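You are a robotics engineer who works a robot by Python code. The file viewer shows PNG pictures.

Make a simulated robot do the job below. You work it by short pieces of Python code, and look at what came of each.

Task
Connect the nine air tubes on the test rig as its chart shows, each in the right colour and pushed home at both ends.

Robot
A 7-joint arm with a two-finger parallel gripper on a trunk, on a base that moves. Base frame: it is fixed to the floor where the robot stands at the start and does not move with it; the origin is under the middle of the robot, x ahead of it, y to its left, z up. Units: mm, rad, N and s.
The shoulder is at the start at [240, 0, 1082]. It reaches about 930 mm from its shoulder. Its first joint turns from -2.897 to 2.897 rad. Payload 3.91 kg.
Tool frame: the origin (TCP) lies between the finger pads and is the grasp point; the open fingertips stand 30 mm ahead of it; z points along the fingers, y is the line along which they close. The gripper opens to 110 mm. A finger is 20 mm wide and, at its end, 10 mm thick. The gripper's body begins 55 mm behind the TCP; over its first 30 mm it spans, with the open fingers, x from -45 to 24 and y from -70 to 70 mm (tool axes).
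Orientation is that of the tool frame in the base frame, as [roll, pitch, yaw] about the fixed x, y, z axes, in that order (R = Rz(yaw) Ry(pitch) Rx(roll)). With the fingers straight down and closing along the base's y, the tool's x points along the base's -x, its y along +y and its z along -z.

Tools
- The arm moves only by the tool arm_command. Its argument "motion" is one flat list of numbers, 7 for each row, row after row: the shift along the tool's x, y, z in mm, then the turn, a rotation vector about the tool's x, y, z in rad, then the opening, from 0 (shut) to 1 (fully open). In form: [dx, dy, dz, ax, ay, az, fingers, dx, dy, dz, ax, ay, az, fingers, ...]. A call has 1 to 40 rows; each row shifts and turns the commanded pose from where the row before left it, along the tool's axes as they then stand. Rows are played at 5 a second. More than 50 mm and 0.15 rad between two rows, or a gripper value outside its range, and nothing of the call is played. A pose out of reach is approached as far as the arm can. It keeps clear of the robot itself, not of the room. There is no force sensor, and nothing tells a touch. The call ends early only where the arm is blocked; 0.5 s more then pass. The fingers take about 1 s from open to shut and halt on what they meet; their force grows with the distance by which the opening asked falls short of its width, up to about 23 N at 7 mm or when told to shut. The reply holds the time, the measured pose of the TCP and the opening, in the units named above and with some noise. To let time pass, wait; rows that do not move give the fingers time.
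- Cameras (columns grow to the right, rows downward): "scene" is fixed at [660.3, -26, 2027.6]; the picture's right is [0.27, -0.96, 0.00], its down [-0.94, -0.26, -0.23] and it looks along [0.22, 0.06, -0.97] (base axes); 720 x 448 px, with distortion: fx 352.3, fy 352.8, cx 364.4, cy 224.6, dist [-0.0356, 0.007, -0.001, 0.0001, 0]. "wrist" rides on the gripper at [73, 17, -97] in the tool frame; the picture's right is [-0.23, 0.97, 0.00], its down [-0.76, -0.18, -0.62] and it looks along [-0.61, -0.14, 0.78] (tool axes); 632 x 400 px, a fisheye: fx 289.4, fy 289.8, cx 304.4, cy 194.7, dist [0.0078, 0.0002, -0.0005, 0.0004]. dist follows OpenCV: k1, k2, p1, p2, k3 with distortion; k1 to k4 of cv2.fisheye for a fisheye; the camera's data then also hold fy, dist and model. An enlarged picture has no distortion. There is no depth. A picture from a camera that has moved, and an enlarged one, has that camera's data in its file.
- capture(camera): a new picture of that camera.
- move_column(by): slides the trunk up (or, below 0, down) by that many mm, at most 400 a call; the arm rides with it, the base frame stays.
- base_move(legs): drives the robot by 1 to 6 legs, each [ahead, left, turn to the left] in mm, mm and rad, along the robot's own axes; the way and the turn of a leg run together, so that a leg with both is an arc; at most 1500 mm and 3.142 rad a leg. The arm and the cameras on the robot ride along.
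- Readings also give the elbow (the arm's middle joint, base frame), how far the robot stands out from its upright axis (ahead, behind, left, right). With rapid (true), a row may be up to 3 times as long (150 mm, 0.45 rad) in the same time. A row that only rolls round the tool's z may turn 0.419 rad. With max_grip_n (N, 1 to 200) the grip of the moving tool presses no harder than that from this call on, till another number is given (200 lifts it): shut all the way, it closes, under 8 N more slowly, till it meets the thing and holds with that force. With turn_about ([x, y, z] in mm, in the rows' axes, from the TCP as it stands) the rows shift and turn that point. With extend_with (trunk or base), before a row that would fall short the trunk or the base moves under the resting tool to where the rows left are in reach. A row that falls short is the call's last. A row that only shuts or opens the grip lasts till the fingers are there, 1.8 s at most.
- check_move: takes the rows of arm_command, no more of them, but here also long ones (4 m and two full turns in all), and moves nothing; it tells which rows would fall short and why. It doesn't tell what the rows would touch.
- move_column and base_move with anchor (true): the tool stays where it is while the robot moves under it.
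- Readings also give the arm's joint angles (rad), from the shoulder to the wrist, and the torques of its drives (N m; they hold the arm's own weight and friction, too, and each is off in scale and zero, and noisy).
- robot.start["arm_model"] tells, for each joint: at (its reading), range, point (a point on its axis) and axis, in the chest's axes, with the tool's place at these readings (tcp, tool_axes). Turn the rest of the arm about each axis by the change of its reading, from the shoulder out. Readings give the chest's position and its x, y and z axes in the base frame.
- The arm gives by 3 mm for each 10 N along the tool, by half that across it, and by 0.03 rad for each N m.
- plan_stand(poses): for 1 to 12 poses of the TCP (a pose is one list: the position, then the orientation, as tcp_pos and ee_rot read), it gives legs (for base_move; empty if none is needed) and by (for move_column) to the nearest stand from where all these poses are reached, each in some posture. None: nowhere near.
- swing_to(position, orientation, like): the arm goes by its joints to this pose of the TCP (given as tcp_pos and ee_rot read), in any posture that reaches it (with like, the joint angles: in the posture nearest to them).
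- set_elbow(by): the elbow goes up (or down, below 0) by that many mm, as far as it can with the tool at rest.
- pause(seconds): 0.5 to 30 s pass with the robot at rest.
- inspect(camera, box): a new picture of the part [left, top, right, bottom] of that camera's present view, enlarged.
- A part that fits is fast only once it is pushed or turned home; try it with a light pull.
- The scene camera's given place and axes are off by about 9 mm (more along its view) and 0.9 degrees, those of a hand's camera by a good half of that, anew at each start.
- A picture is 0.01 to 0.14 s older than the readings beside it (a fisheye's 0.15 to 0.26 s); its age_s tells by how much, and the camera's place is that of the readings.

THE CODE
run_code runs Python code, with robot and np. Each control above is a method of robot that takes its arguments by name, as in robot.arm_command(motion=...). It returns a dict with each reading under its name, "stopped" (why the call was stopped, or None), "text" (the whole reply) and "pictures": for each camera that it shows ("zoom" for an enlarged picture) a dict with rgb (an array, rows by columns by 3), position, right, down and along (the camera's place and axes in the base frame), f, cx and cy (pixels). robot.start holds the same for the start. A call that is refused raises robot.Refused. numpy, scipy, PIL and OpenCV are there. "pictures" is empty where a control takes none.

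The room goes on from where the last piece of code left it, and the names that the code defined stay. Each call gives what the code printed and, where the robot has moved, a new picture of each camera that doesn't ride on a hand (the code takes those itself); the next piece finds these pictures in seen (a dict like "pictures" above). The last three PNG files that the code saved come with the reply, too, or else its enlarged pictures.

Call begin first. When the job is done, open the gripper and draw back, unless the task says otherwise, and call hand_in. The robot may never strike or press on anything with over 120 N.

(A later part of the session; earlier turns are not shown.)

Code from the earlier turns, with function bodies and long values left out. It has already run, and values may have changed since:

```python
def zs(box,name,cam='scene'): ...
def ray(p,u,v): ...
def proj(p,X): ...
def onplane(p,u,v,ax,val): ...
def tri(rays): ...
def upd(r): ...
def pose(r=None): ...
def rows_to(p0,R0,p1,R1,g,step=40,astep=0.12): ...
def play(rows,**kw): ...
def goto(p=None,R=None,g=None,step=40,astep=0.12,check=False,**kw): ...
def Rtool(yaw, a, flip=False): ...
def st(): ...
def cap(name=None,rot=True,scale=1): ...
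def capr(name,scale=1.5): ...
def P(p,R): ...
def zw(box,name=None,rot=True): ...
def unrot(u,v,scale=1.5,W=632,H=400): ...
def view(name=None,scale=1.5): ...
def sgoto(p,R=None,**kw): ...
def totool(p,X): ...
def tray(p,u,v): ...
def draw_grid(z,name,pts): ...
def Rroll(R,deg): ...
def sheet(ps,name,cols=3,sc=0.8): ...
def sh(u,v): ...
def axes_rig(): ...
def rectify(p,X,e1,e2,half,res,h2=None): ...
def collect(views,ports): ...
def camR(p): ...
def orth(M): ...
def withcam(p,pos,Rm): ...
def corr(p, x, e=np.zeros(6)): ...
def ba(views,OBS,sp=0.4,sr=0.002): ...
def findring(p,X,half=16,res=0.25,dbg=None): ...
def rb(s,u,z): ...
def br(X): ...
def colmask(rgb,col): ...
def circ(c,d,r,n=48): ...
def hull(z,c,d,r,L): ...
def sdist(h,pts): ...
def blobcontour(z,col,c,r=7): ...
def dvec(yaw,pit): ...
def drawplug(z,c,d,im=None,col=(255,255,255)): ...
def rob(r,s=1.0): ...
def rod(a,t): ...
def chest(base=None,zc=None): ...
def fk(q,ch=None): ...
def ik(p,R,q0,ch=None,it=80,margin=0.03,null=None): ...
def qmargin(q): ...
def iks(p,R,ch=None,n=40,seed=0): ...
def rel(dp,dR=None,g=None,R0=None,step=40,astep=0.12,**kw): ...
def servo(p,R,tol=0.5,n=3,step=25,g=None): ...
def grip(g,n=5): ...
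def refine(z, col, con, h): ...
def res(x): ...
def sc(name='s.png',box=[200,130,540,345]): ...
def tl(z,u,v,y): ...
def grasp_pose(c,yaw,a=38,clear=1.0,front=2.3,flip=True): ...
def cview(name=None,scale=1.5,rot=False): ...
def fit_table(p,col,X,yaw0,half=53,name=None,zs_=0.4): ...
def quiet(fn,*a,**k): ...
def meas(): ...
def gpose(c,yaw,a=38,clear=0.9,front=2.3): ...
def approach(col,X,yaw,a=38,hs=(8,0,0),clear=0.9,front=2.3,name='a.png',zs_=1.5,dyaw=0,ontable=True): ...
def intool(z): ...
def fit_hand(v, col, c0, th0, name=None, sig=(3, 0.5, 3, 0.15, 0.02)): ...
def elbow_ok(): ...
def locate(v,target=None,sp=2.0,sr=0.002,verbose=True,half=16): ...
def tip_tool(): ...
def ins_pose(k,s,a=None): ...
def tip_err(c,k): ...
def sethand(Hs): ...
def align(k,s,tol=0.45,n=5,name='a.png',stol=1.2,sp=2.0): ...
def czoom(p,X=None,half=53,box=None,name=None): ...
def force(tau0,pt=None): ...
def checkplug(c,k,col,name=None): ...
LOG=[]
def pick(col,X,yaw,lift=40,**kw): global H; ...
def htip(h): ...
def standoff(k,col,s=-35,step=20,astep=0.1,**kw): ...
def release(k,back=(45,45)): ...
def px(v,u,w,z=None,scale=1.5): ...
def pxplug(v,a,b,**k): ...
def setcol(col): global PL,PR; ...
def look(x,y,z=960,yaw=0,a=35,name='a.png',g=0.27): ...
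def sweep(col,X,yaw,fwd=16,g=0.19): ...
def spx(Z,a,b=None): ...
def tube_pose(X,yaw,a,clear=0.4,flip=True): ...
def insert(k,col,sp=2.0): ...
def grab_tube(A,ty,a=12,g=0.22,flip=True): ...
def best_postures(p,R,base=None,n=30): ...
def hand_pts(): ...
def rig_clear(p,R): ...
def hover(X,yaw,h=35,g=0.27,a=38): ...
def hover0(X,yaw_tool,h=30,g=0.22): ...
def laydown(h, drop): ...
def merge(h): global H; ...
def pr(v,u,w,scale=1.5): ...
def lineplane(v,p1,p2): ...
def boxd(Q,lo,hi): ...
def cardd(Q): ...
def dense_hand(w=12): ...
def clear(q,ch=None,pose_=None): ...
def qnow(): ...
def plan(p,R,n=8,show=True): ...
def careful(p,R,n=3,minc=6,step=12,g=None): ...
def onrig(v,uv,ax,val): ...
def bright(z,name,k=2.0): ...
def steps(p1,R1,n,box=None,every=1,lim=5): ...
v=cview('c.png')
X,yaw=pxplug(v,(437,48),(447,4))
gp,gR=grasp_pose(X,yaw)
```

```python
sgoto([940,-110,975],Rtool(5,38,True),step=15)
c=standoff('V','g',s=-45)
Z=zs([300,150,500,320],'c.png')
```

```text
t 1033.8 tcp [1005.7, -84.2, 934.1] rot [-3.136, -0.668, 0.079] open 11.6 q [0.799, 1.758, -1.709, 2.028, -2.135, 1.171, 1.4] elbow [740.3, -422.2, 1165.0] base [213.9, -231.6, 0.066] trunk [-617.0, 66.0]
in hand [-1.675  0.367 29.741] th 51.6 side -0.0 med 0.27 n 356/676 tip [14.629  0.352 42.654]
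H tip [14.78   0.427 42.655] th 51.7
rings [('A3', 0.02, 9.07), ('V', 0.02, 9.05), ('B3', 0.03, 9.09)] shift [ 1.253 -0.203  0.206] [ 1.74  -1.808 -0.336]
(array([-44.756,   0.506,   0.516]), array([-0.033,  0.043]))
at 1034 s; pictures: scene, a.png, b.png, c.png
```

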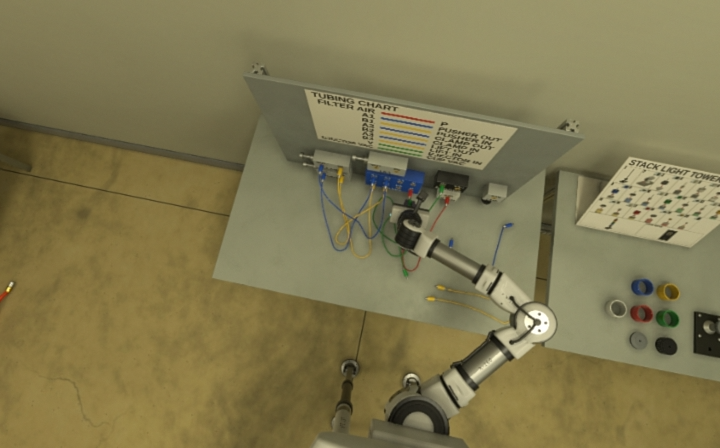

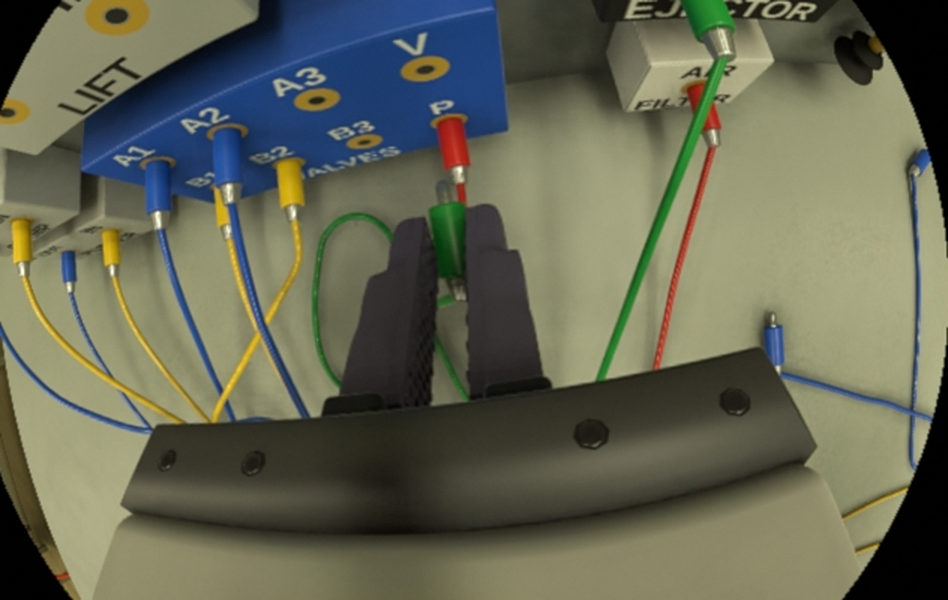

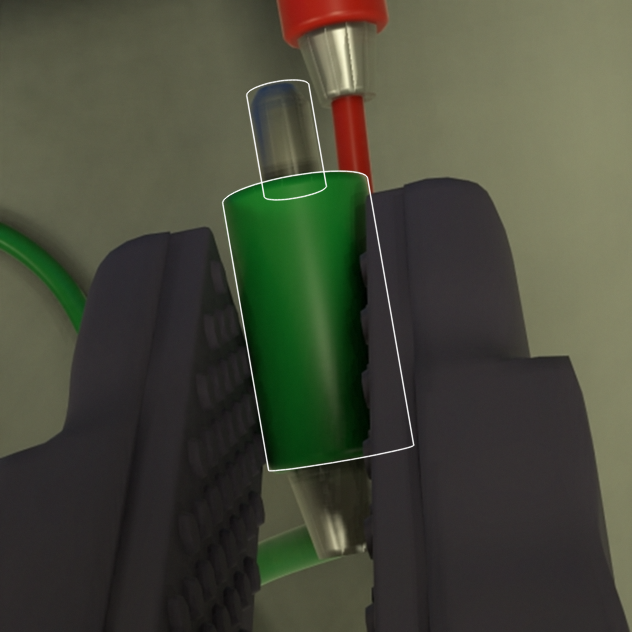

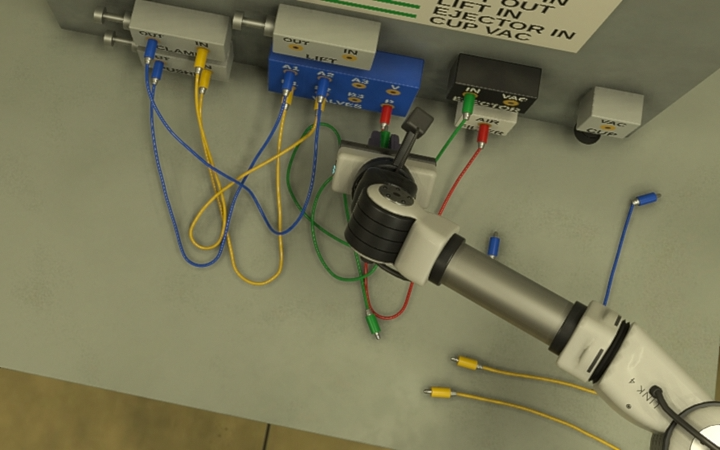

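```python
R5=Rtool(5,38,True)
sgoto([940,-110,990],R5,step=15)
sgoto([880,-150,1080],R5,step=15);upd(robot.pause(seconds=1))
Z=zs([300,150,500,320],'a.png')
sgoto([880,-170,990],R5,step=12);upd(robot.pause(seconds=1))
Z=zs([300,150,500,320],'b.png')
sgoto([970,-100,965],R5,step=12);upd(robot.pause(seconds=1));st()
Z=zs([300,150,500,320],'c.png')
```

```text
t 1045.2 tcp [970.1, -100.3, 963.5] rot [-3.138, -0.661, 0.09] open 11.6 q [0.895, 1.731, -1.59, 2.154, -2.094, 1.276, 1.361] elbow [721.2, -452.4, 1158.7] base [213.9, -231.6, 0.066] trunk [-617.0, 66.0]
at 1045 s; pictures: scene, a.png, b.png, c.png
```

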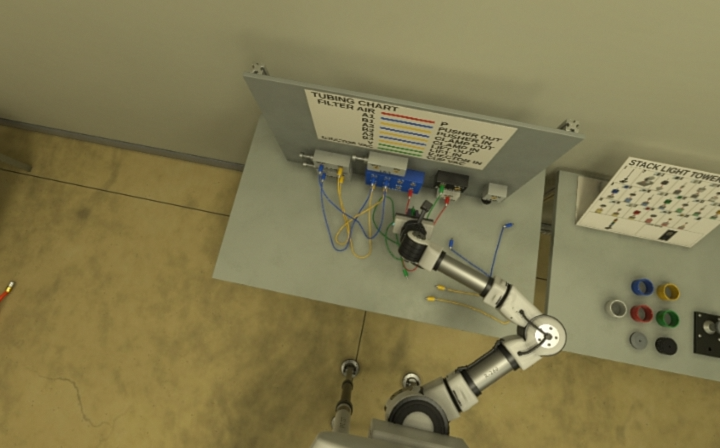

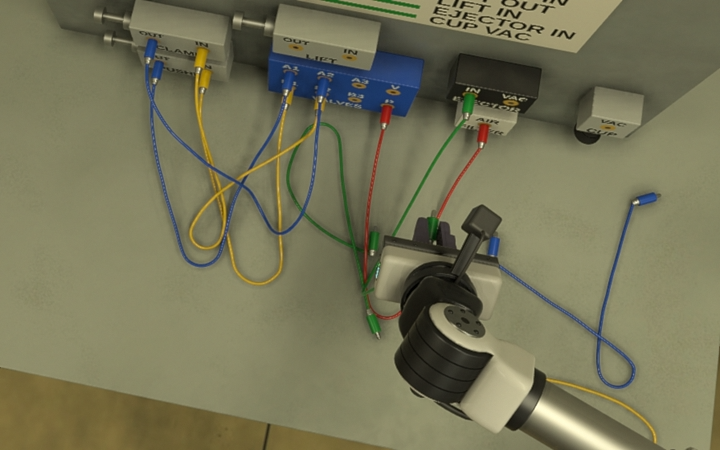

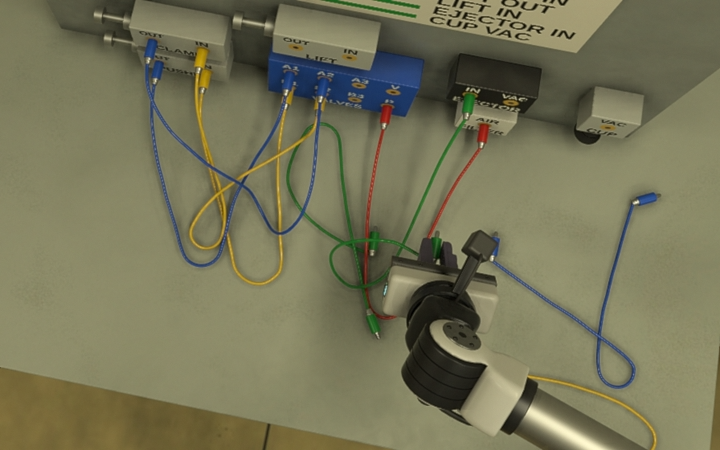

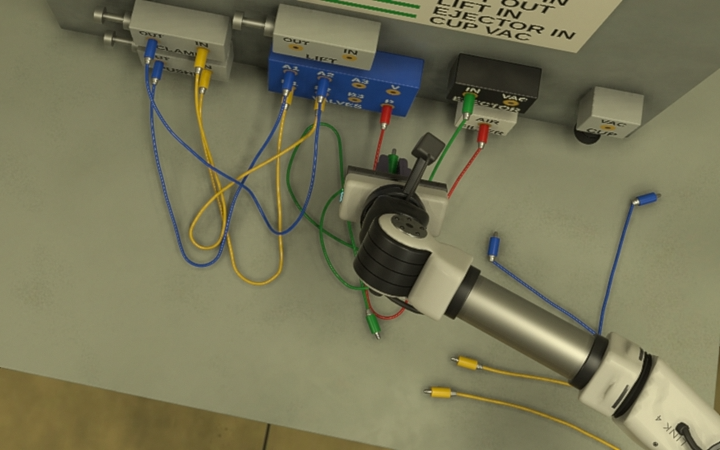

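```python
c=standoff('V','g',s=-45)
if c and insert('V','g'): v=release('V')
print(LOG[-1])
```

```text
t 1046.7 tcp [1006.8, -83.9, 935.1] rot [-3.136, -0.67, 0.079] open 11.6 q [0.806, 1.682, -1.656, 2.028, -2.166, 1.239, 1.354] elbow [739.8, -429.4, 1137.9] base [213.9, -231.6, 0.066] trunk [-617.0, 66.0]
in hand [-1.692  0.376 29.797] th 51.7 side 0.1 med 0.27 n 372/641 tip [14.622  0.414 42.698]
H tip [14.748  0.424 42.663] th 51.7
rings [('A3', 0.01, 9.07), ('V', 0.01, 9.06), ('B3', 0.02, 9.08)] shift [ 0.451  0.69  -0.507] [ 1.356 -0.57  -0.335]
(array([-44.176,   0.526,   1.101]), array([-0.082,  0.083]))
tip [-44.176   0.525   1.101] ang [-0.081  0.084]
tip [-15.386  -0.613   1.019] ang [-0.195  0.165]
tip [-15.389  -0.616   1.03 ] ang [-0.194  0.165]
tip [-4.423  0.439  0.174] ang [-0.18   0.206]
tip [-4.28  -0.659  0.061] ang [-0.199  0.195]
tip [-3.268 -0.404  0.002] ang [-0.201  0.193]
cmd 5.5 tip [ 3.289 -0.2   -0.156] (joints [ 3.161 -0.792 -0.365] ) F [6.355 2.281 2.004]
cmd 11.0 tip [ 7.379 -0.207 -0.164] (joints [ 7.282 -1.001  0.401] ) F [9.758 0.925 2.228]
cmd 15.5 tip [ 9.08  -0.222 -0.194] (joints [ 9.998 -0.44   0.413] ) F [15.416  1.436  2.128]
cmd 5.7 tip [ 9.003 -0.233 -0.045] (joints [ 7.933 -0.352  0.384] ) F [-7.809  0.089  2.254]
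HELD
opening 23.6
('V', 'g', 9.08, -7.8, np.True_)
at 1063 s; pictures: scene, a.png, b.png, c.png
```

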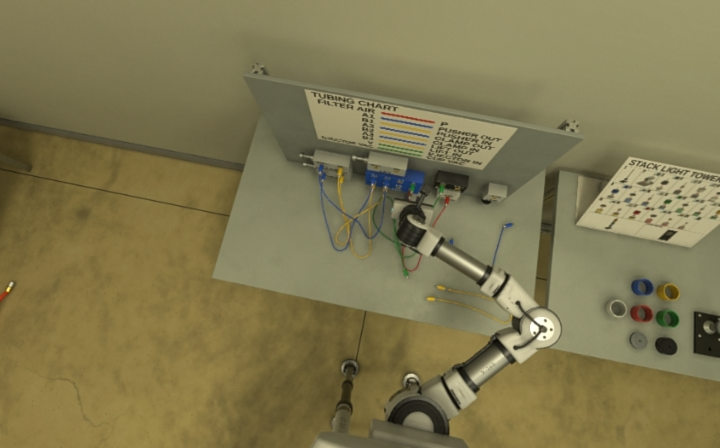

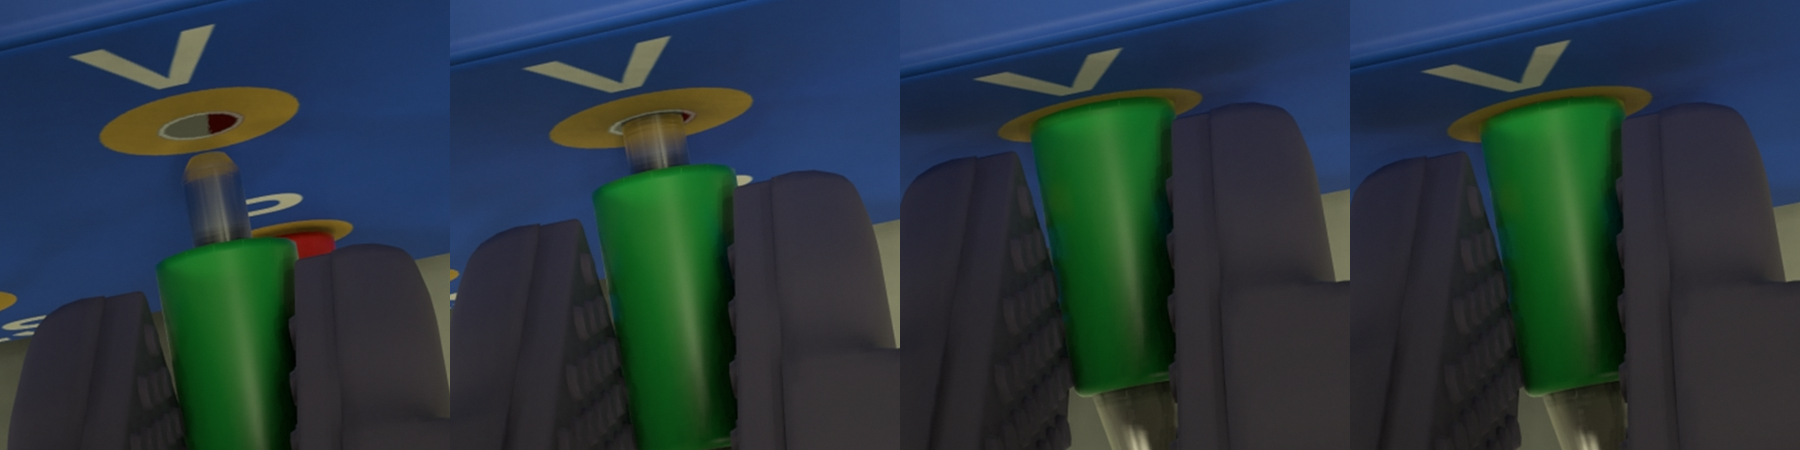

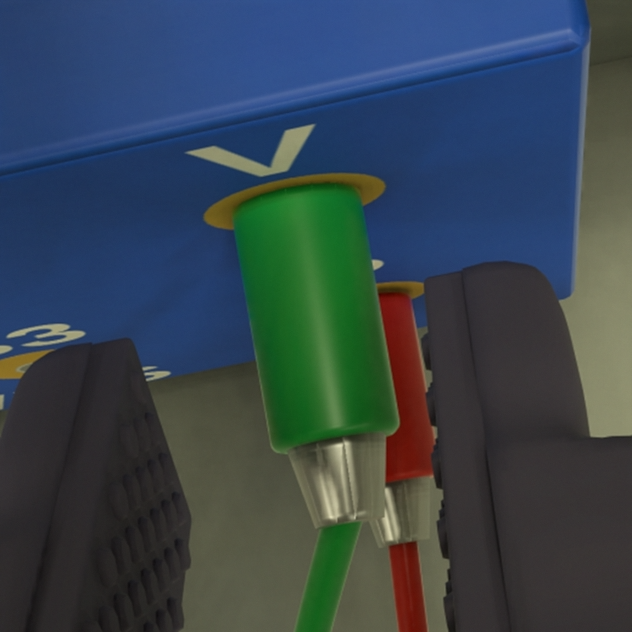

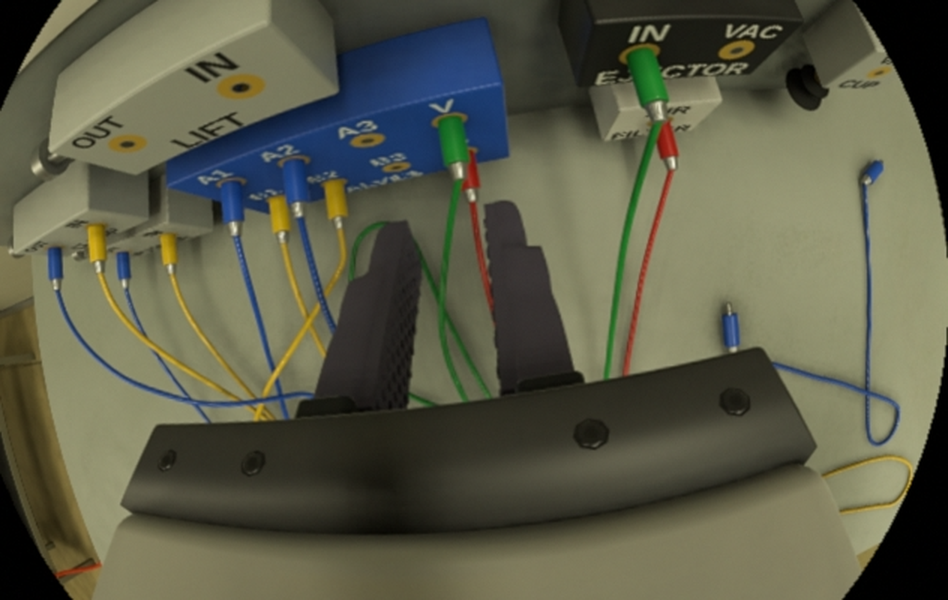

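```python
sgoto([930,-90,1060],Rtool(5,30,True));upd(robot.pause(seconds=0.5))
v=look(900,-200,1060,5,20,'a.png',g=0.27)
Z=zs([330,160,550,335],'b.png')
```

```text
t 1065.7 tcp [901.1, -198.8, 1057.6] rot [-3.14, -0.348, 0.092] open 29.8 q [1.164, 1.798, -1.265, 2.147, -1.506, 1.506, 1.005] elbow [642.0, -509.5, 1195.2] base [214.6, -231.5, 0.064] trunk [-617.0, 66.0]
at 1066 s; pictures: scene, a.png, b.png
```

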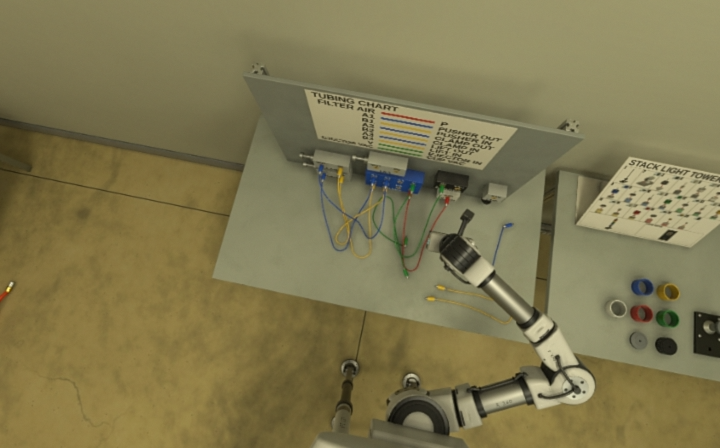

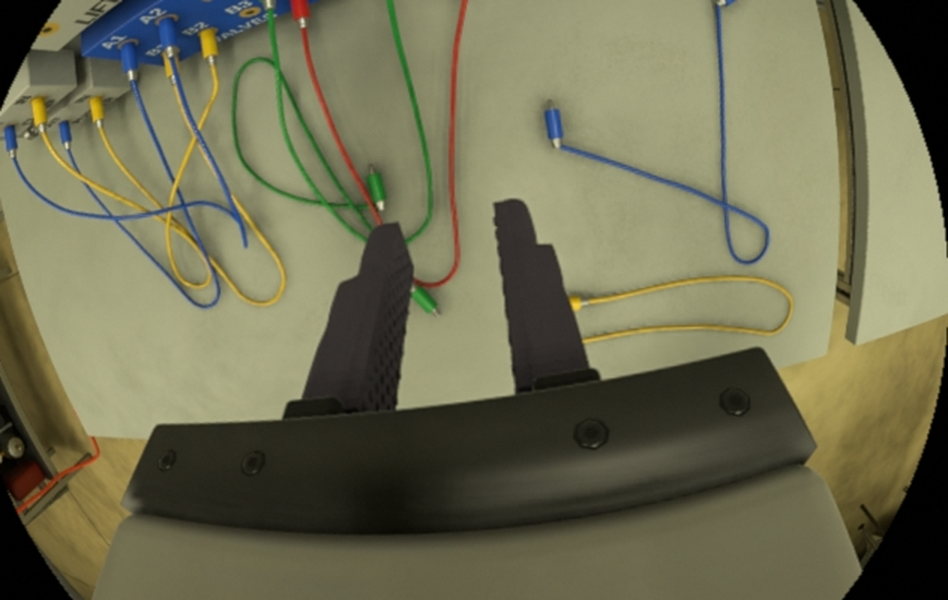

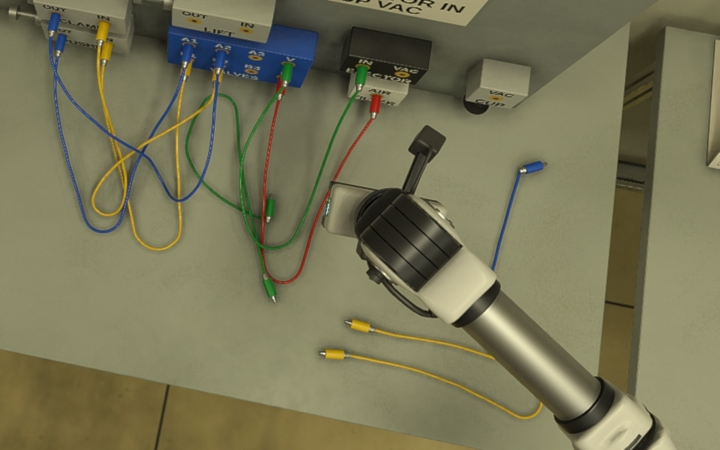

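```python
setcol('y')
X,yaw=spx(Z,(362,326),(345,321));print(X,yaw)
print(spx(Z,(335,354),(318,353)))
gp,gR=grasp_pose(X,yaw)
for b in [(214,-231,0.064),(100,-238,0.064),(50,-241,0.064),(100,-100,0.064)]: best_postures(gp,gR,b)
```

```text
[ 793.947 -267.8    808.2  ] 89.0064510436034
(array([ 748.441, -241.089,  808.2  ]), np.float64(102.10503576373598))
(214, -231, 0.064) neg (array([ 1.728,  1.267, -1.726,  2.162, -1.323,  1.29 , -1.111]), np.float64(0.4)) pos None
(100, -238, 0.064) neg (array([ 1.403,  1.312, -1.651,  1.823, -1.241,  1.254, -1.16 ]), np.float64(0.74)) pos None
(50, -241, 0.064) neg (array([ 1.261,  1.389, -1.679,  1.646, -1.138,  1.204, -1.233]), np.float64(0.77)) pos None
(100, -100, 0.064) neg (array([ 1.461,  1.531, -1.807,  1.55 , -0.921,  1.275, -1.579]), np.float64(0.63)) pos None
at 1066 s; pictures: none, as the robot has not moved
```

```python
upd(robot.base_move(legs=[[-110,0,0]]));upd(robot.pause(seconds=2));st()
sgoto(gp+[0,0,130],gR,g=0.27);st();elbow_ok()
hover(X,yaw,h=35);v=cview('a.png')
```

```text
t 1069.2 tcp [792.0, -204.9, 1059.3] rot [-3.14, -0.349, 0.09] open 29.8 q [1.164, 1.798, -1.265, 2.147, -1.506, 1.506, 1.007] elbow [533.4, -516.3, 1193.2] base [100.4, -236.4, 0.067] trunk [-618.0, 65.0]
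t 1072.3 tcp [794.0, -286.5, 962.8] rot [-3.141, -0.665, 1.561] open 29.8 q [1.351, 1.281, -1.288, 1.861, -1.216, 1.555, -0.963] elbow [478.4, -543.4, 1008.8] base [100.4, -236.4, 0.067] trunk [-618.0, 65.0]
rig clearance 256.2
t 1074.4 tcp [794.1, -286.8, 865.9] rot [-3.141, -0.657, 1.548] open 29.8 q [1.4, 1.155, -1.443, 1.848, -1.367, 1.477, -1.063] elbow [456.7, -535.1, 964.4] base [100.4, -236.4, 0.067] trunk [-618.0, 65.0]
at 1074 s; pictures: scene, a.png
```

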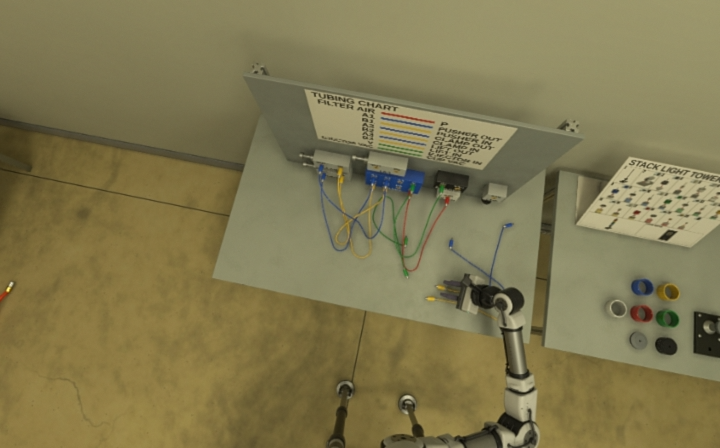

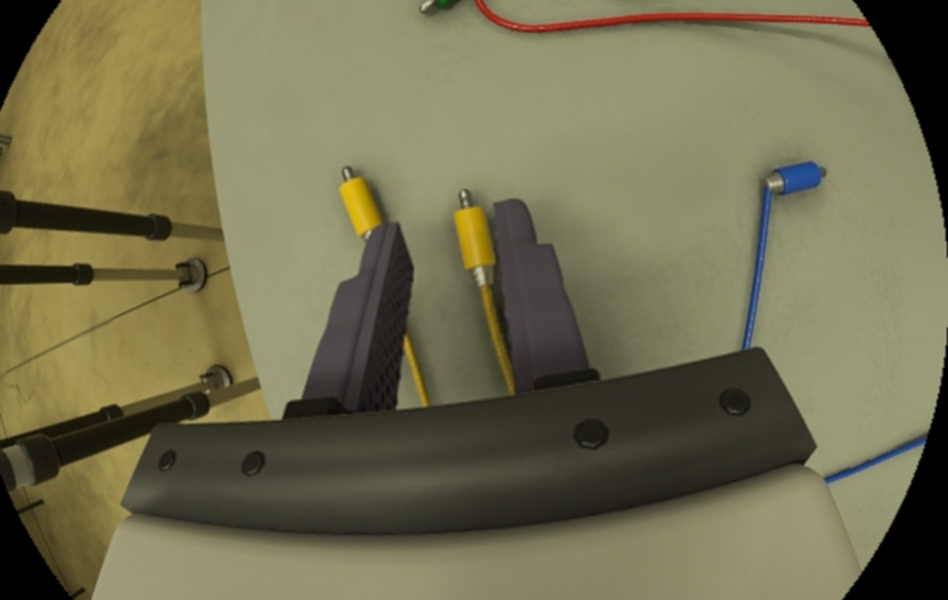

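```python
upd(robot.set_elbow(by=80));upd(robot.pause(seconds=0.5));st()
v=cview();X,yaw=pxplug(v,(474,238),(464,192));print(X,yaw)
h_=pick('y',X,yaw,lift=60,hs=(15,0,0))
```

```text
t 1075.9 tcp [794.1, -286.8, 865.8] rot [-3.141, -0.657, 1.548] open 29.8 q [1.408, 1.389, -1.627, 1.847, -1.173, 1.25, -1.136] elbow [461.0, -559.6, 1034.3] base [100.4, -236.4, 0.067] trunk [-618.0, 65.0]
[ 799.536 -265.52   808.2  ] 90.72942229694054
plug [ 799.767 -265.696  808.045] yaw 90.6 pitch 0.4 med 0.11 n 446/554
plug [ 799.328 -265.699  808.072] yaw 90.6 pitch 0.4 med 0.08 n 344/602
plug [ 799.898 -266.39   808.106] yaw 90.5 pitch 0.6 med 0.09 n 380/670
left [-0.011 -0.72  -0.074] ang 0.006
pre [-2.348  0.619 29.061] th 52.3 tip [14.094  0.581 41.759]
opening 11.5
in hand [-2.192  0.417 28.793] th 50.8 side -0.2 med 0.15 n 219/497 tip [13.906  0.335 41.926]
H tip [14.033  0.481 41.816] th 51.8
at 1082 s; pictures: scene, a.png, b.png
```

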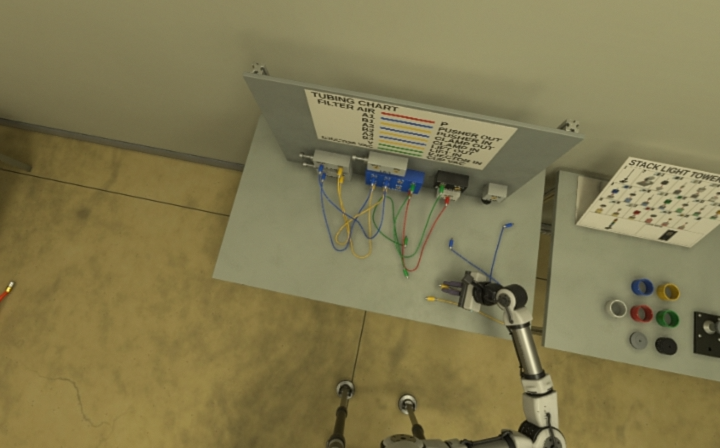

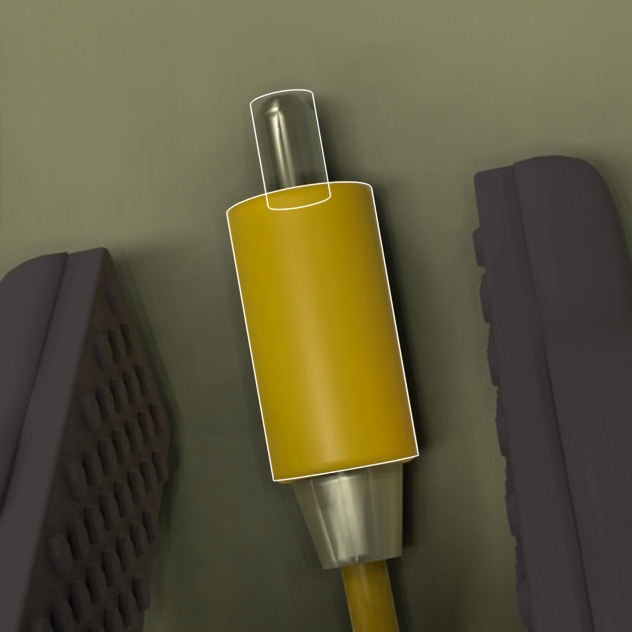

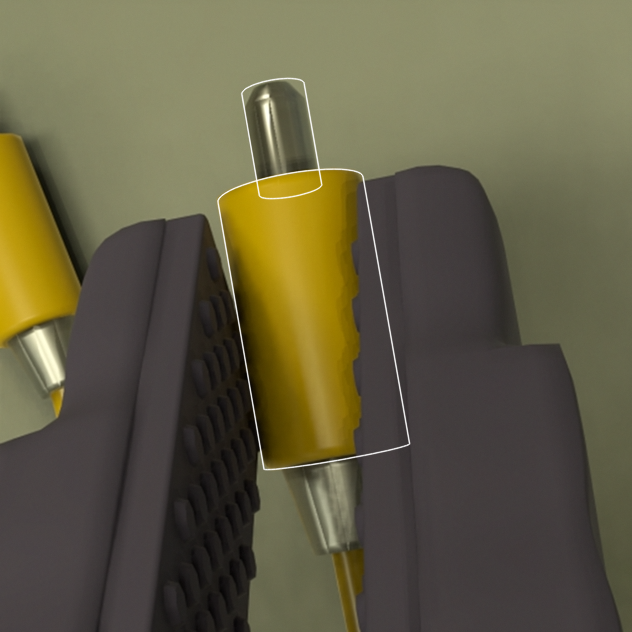

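```python
sgoto([780,-200,930],Rtool(90,38,True),step=15)
sgoto([770,-20,950],Rtool(60,38,True),step=15,astep=0.08)
sgoto([800,10,960],Rtool(5,38,True),step=15,astep=0.08);upd(robot.pause(seconds=0.5));st();elbow_ok()
Z=zs([310,160,540,335],'a.png')
upd(robot.base_move(legs=[[110,0,0]]));upd(robot.pause(seconds=2));st()
Z=zs([310,160,540,335],'b.png');cview('c.png')
print(goto(*ins_pose('B3',-45),check=True),goto(*ins_pose('B3',20),check=True))
```

```text
t 1090.5 tcp [799.8, 9.9, 959.4] rot [3.138, -0.659, 0.094] open 11.5 q [0.564, 1.772, -1.616, 2.173, -2.094, 1.454, 1.662] elbow [672.6, -361.3, 1172.2] base [100.4, -236.4, 0.067] trunk [-618.0, 65.0]
t 1094.0 tcp [908.9, 18.3, 960.8] rot [3.137, -0.664, 0.084] open 11.5 q [0.56, 1.773, -1.618, 2.171, -2.098, 1.461, 1.67] elbow [782.6, -349.5, 1172.4] base [213.9, -231.8, 0.067] trunk [-616.0, 66.0]
every row is in reach every row is in reach
at 1094 s; pictures: scene, a.png, b.png, c.png
```

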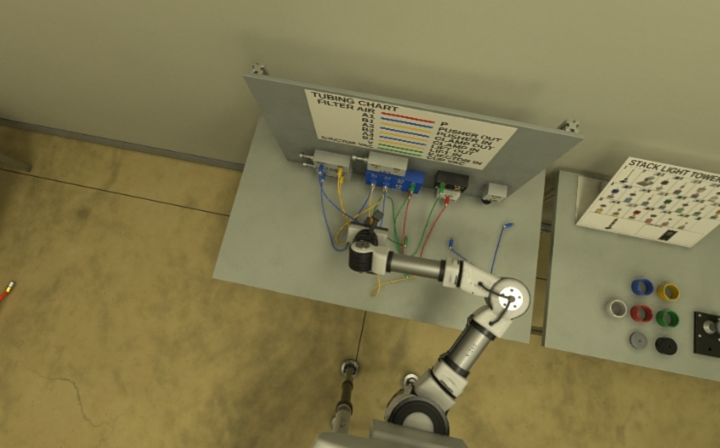

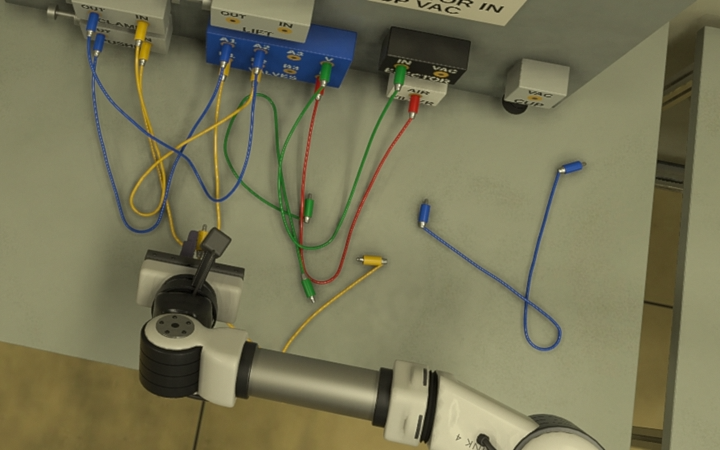

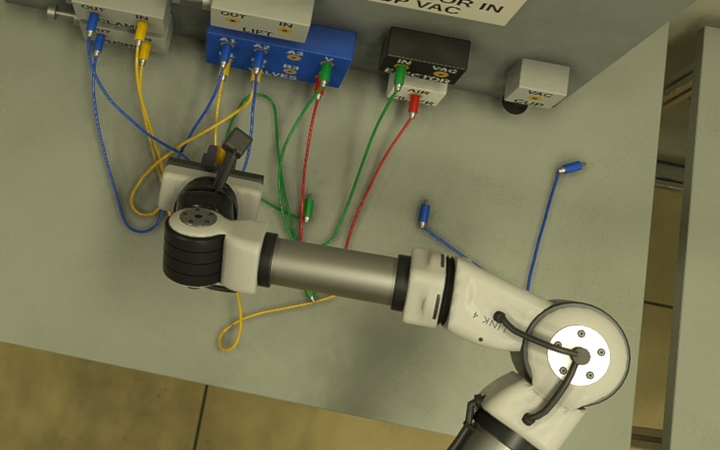

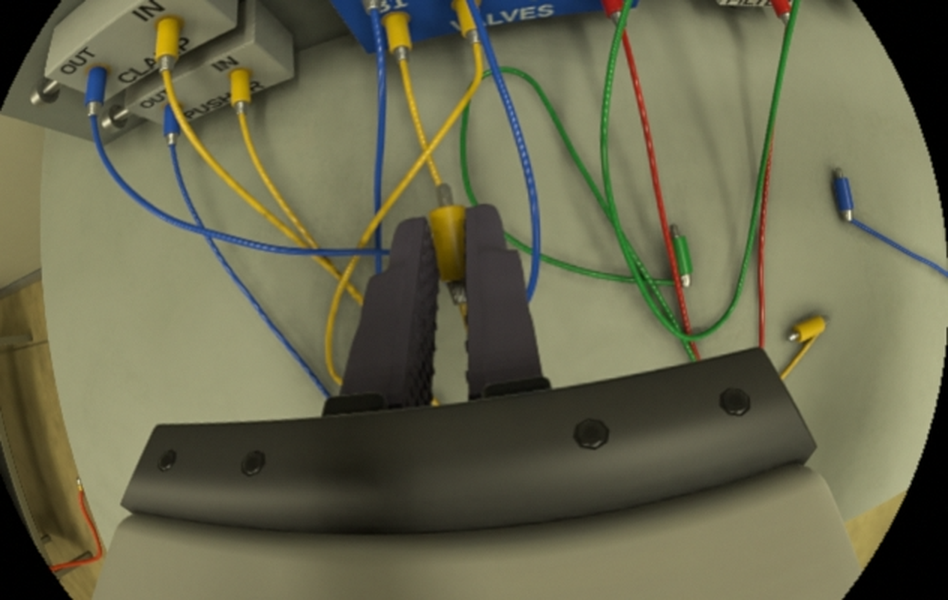

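```python
p_,R_=ins_pose('B3',-60)
sgoto([950,-38,950],R_,step=15);sgoto(p_+[0,0,30],R_,step=12)
c=standoff('B3','y',s=-45,step=10)
Z=zs([310,160,540,335],'c.png')
```

```text
t 1099.2 tcp [1001.8, -39.8, 879.9] rot [3.138, -0.67, 0.083] open 11.5 q [0.665, 1.635, -1.773, 1.972, -2.276, 1.232, 1.482] elbow [771.0, -387.3, 1120.1] base [213.9, -231.8, 0.067] trunk [-616.0, 66.0]
in hand [-2.029  0.528 28.166] th 50.4 side 0.2 med 0.16 n 229/533 tip [13.968  0.616 41.421]
H tip [14.018  0.515 41.718] th 51.4
rings [('B3', 0.0, 9.07)] shift [-0.3    0.926  0.063] [0.133 0.037 0.082]
(array([-45.94 ,   0.299,   1.367]), array([-0.362, -0.18 ]))
at 1099 s; pictures: scene, a.png, b.png, c.png
```

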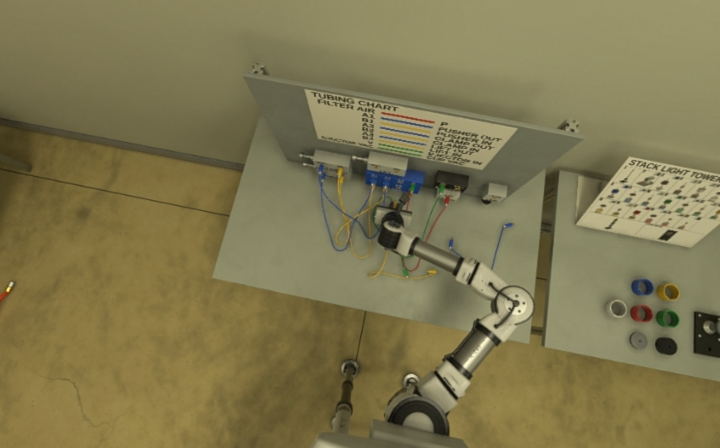

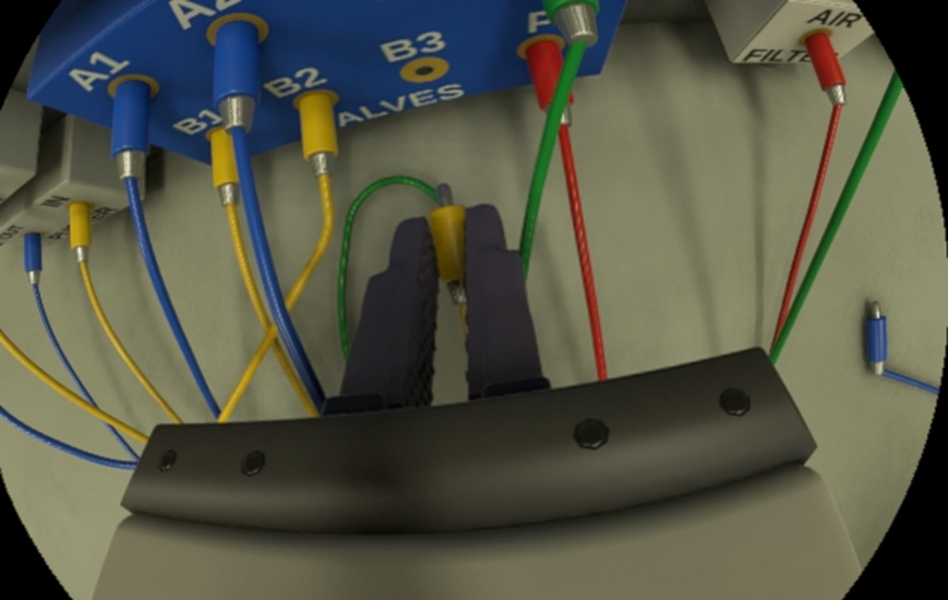

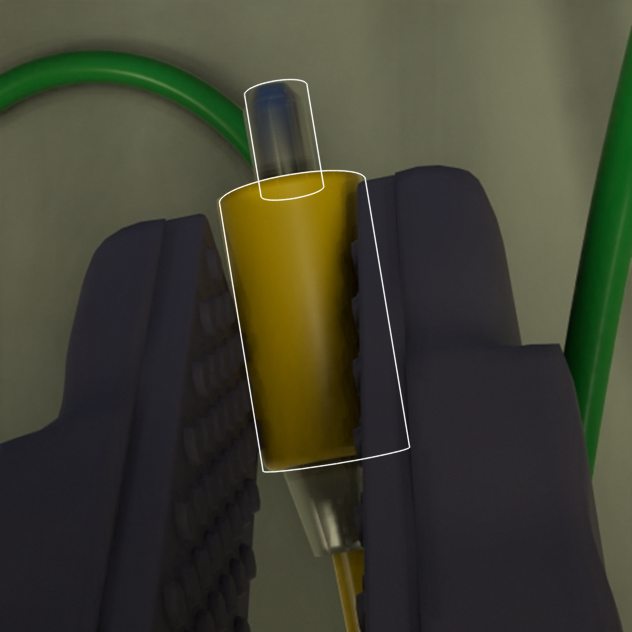

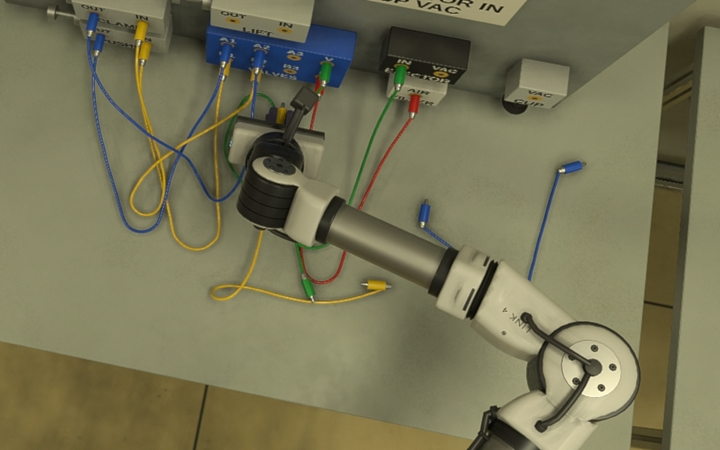

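```python
print(rig_clear(*ins_pose('B3',9)),rig_clear(*ins_pose('B2',9)))
if insert('B3','y'): v=release('B3')
print(LOG[-1])
```

```text
1.4 1.4
tip [-45.934   0.299   1.357] ang [-0.362 -0.18 ]
tip [-15.17    0.155   0.258] ang [-0.359 -0.082]
tip [-15.171   0.155   0.262] ang [-0.359 -0.081]
tip [-4.212  0.024 -1.29 ] ang [-0.256 -0.133]
tip [-3.289  0.165 -0.259] ang [-0.335 -0.091]
cmd 5.5 tip [ 3.077 -0.189  0.37 ] (joints [ 4.484 -0.508  2.29 ] ) F [ 8.123 -0.063 -2.58 ]
cmd 11.0 tip [ 4.767 -0.305  0.382] (joints [6.045 0.362 2.093] ) F [13.416  1.456 -2.087]
cmd 15.5 tip [ 8.698 -0.25   0.286] (joints [10.447 -0.069  2.653] ) F [15.236  1.838 -1.946]
cmd 5.7 tip [ 8.593 -0.238  0.415] (joints [8.275 0.276 1.484] ) F [-7.121 -1.058 -0.152]
HELD
opening 24.6
('B3', 'y', 8.7, -7.1, np.True_)
at 1114 s; pictures: scene, a.png, b.png, c.png
```

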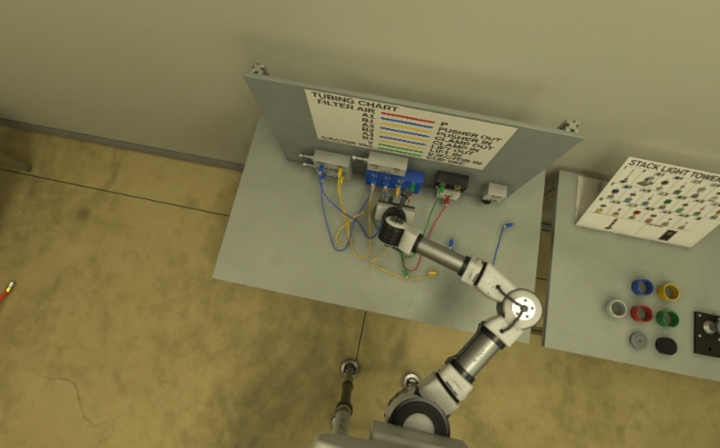

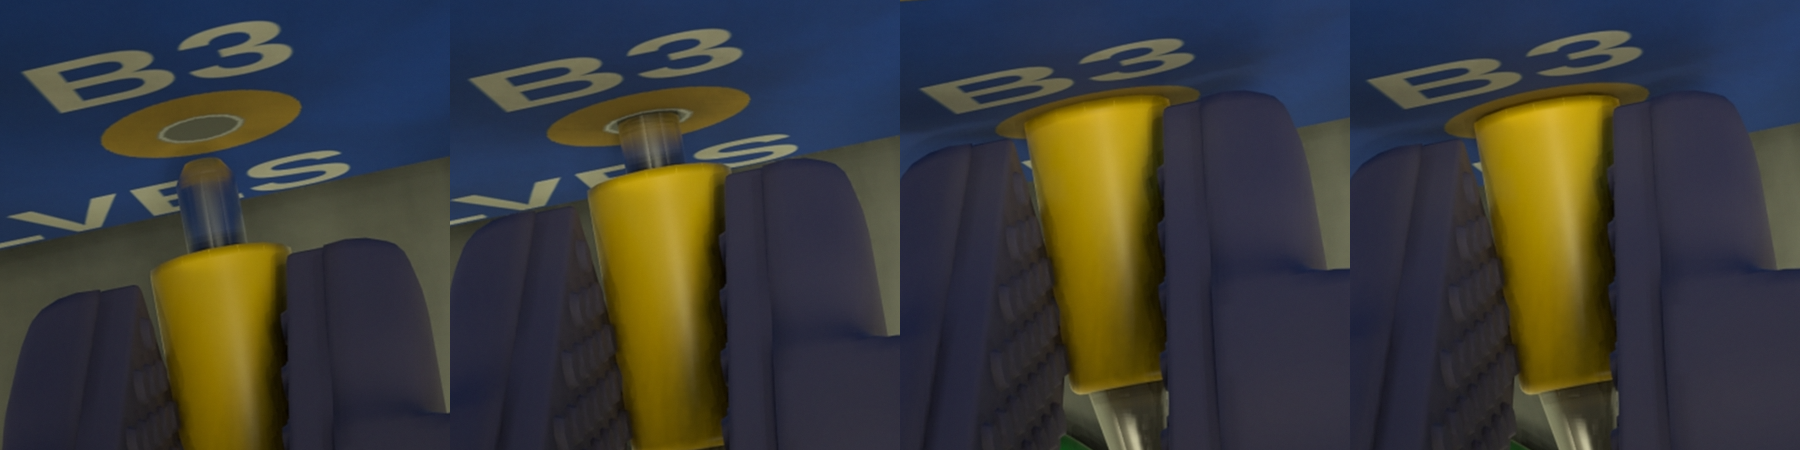

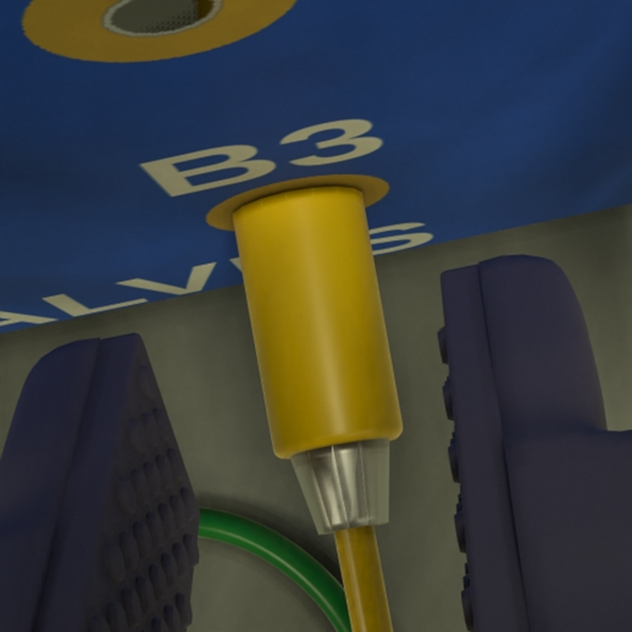

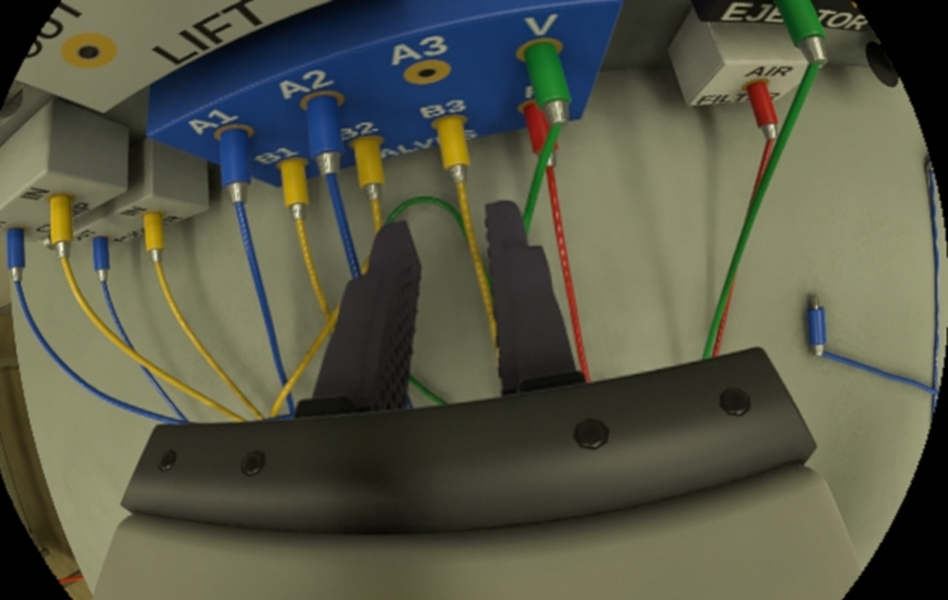

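```python
sgoto([930,-40,1040],Rtool(5,30,True));upd(robot.pause(seconds=0.5))
v=look(900,-60,1100,5,25,'a.png',g=0.27)
Z=zs([310,160,540,335],'b.png')
v=look(920,-330,1040,5,25,'c.png',g=0.27)
Z2=zs([310,160,540,335],'a.png')
```

```text
t 1117.2 tcp [897.9, -61.7, 1100.5] rot [-3.135, -0.44, 0.085] open 29.3 q [0.805, 1.904, -1.236, 2.066, -1.541, 1.573, 1.3] elbow [727.3, -415.2, 1228.2] base [213.9, -231.8, 0.067] trunk [-615.0, 67.0]
t 1119.5 tcp [920.6, -329.1, 1042.7] rot [3.136, -0.434, 0.089] open 29.3 q [1.415, 1.637, -1.246, 2.093, -1.623, 1.478, 0.67] elbow [562.2, -557.1, 1134.4] base [213.9, -231.8, 0.067] trunk [-615.0, 67.0]
at 1120 s; pictures: scene, b.png, c.png, a.png
```

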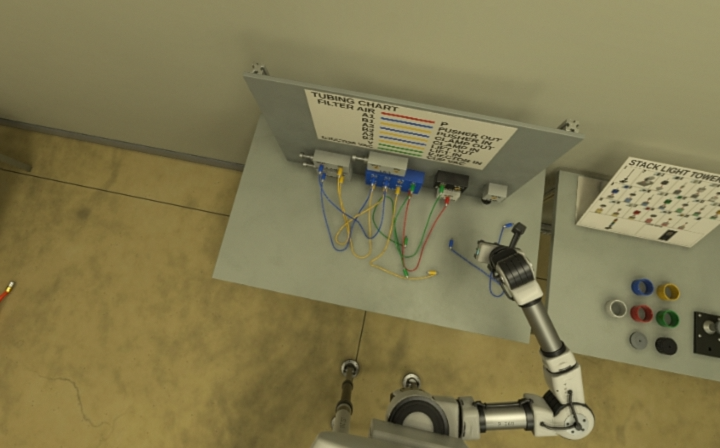

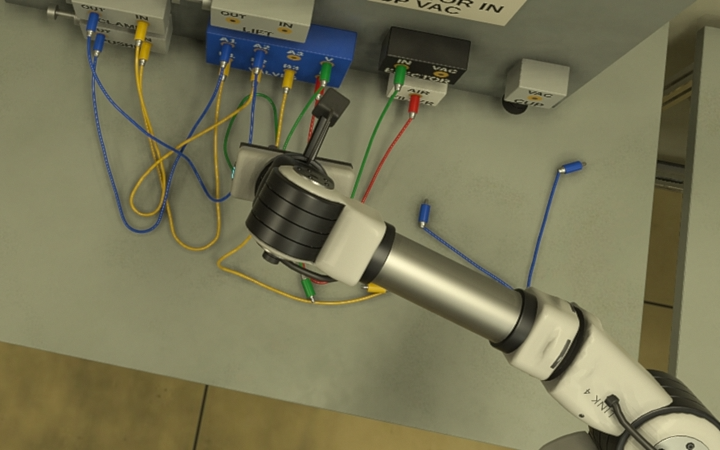

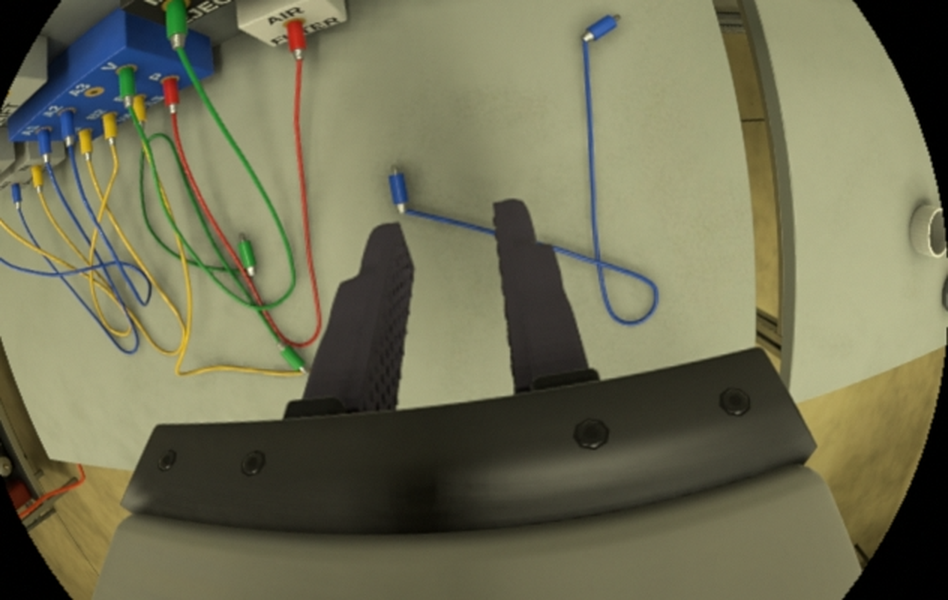

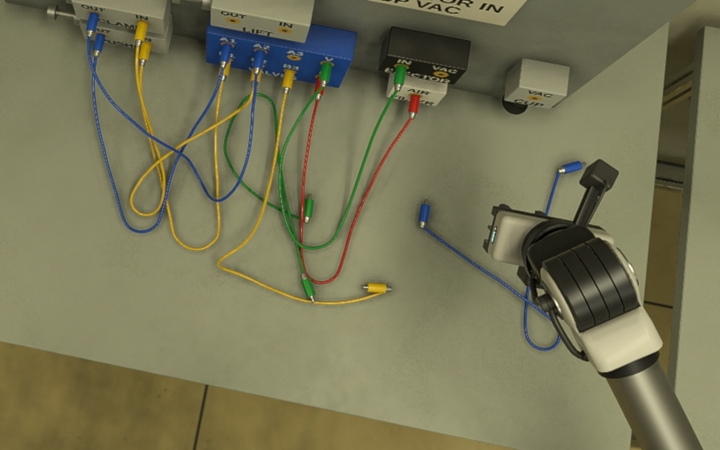

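```python
setcol('b')
X,yaw=pxplug(v,(398,186),(394,166));print(X,yaw)
print(pxplug(v,(602,27),(619,17)))
gp,gR=grasp_pose(X,yaw);best_postures(gp,gR)
sgoto(gp+[0,0,110],gR,g=0.27)
hover(X,yaw,h=35);v=cview('a.png')
```

```text
[ 957.461 -264.919  808.2  ] 4.6716822623734915
(array([1076.573, -447.001,  808.2  ]), np.float64(-60.31723705004199))
None neg None pos (array([ 1.389,  1.355, -1.774,  2.224, -2.401,  1.127,  0.976]), np.float64(0.34))
rig clearance 136.6
t 1122.1 tcp [939.9, -266.5, 865.8] rot [3.14, -0.66, 0.085] open 29.3 q [1.389, 1.36, -1.684, 2.251, -2.325, 1.196, 0.941] elbow [572.2, -549.0, 1019.5] base [213.9, -231.8, 0.067] trunk [-615.0, 67.0]
at 1122 s; pictures: scene, a.png
```

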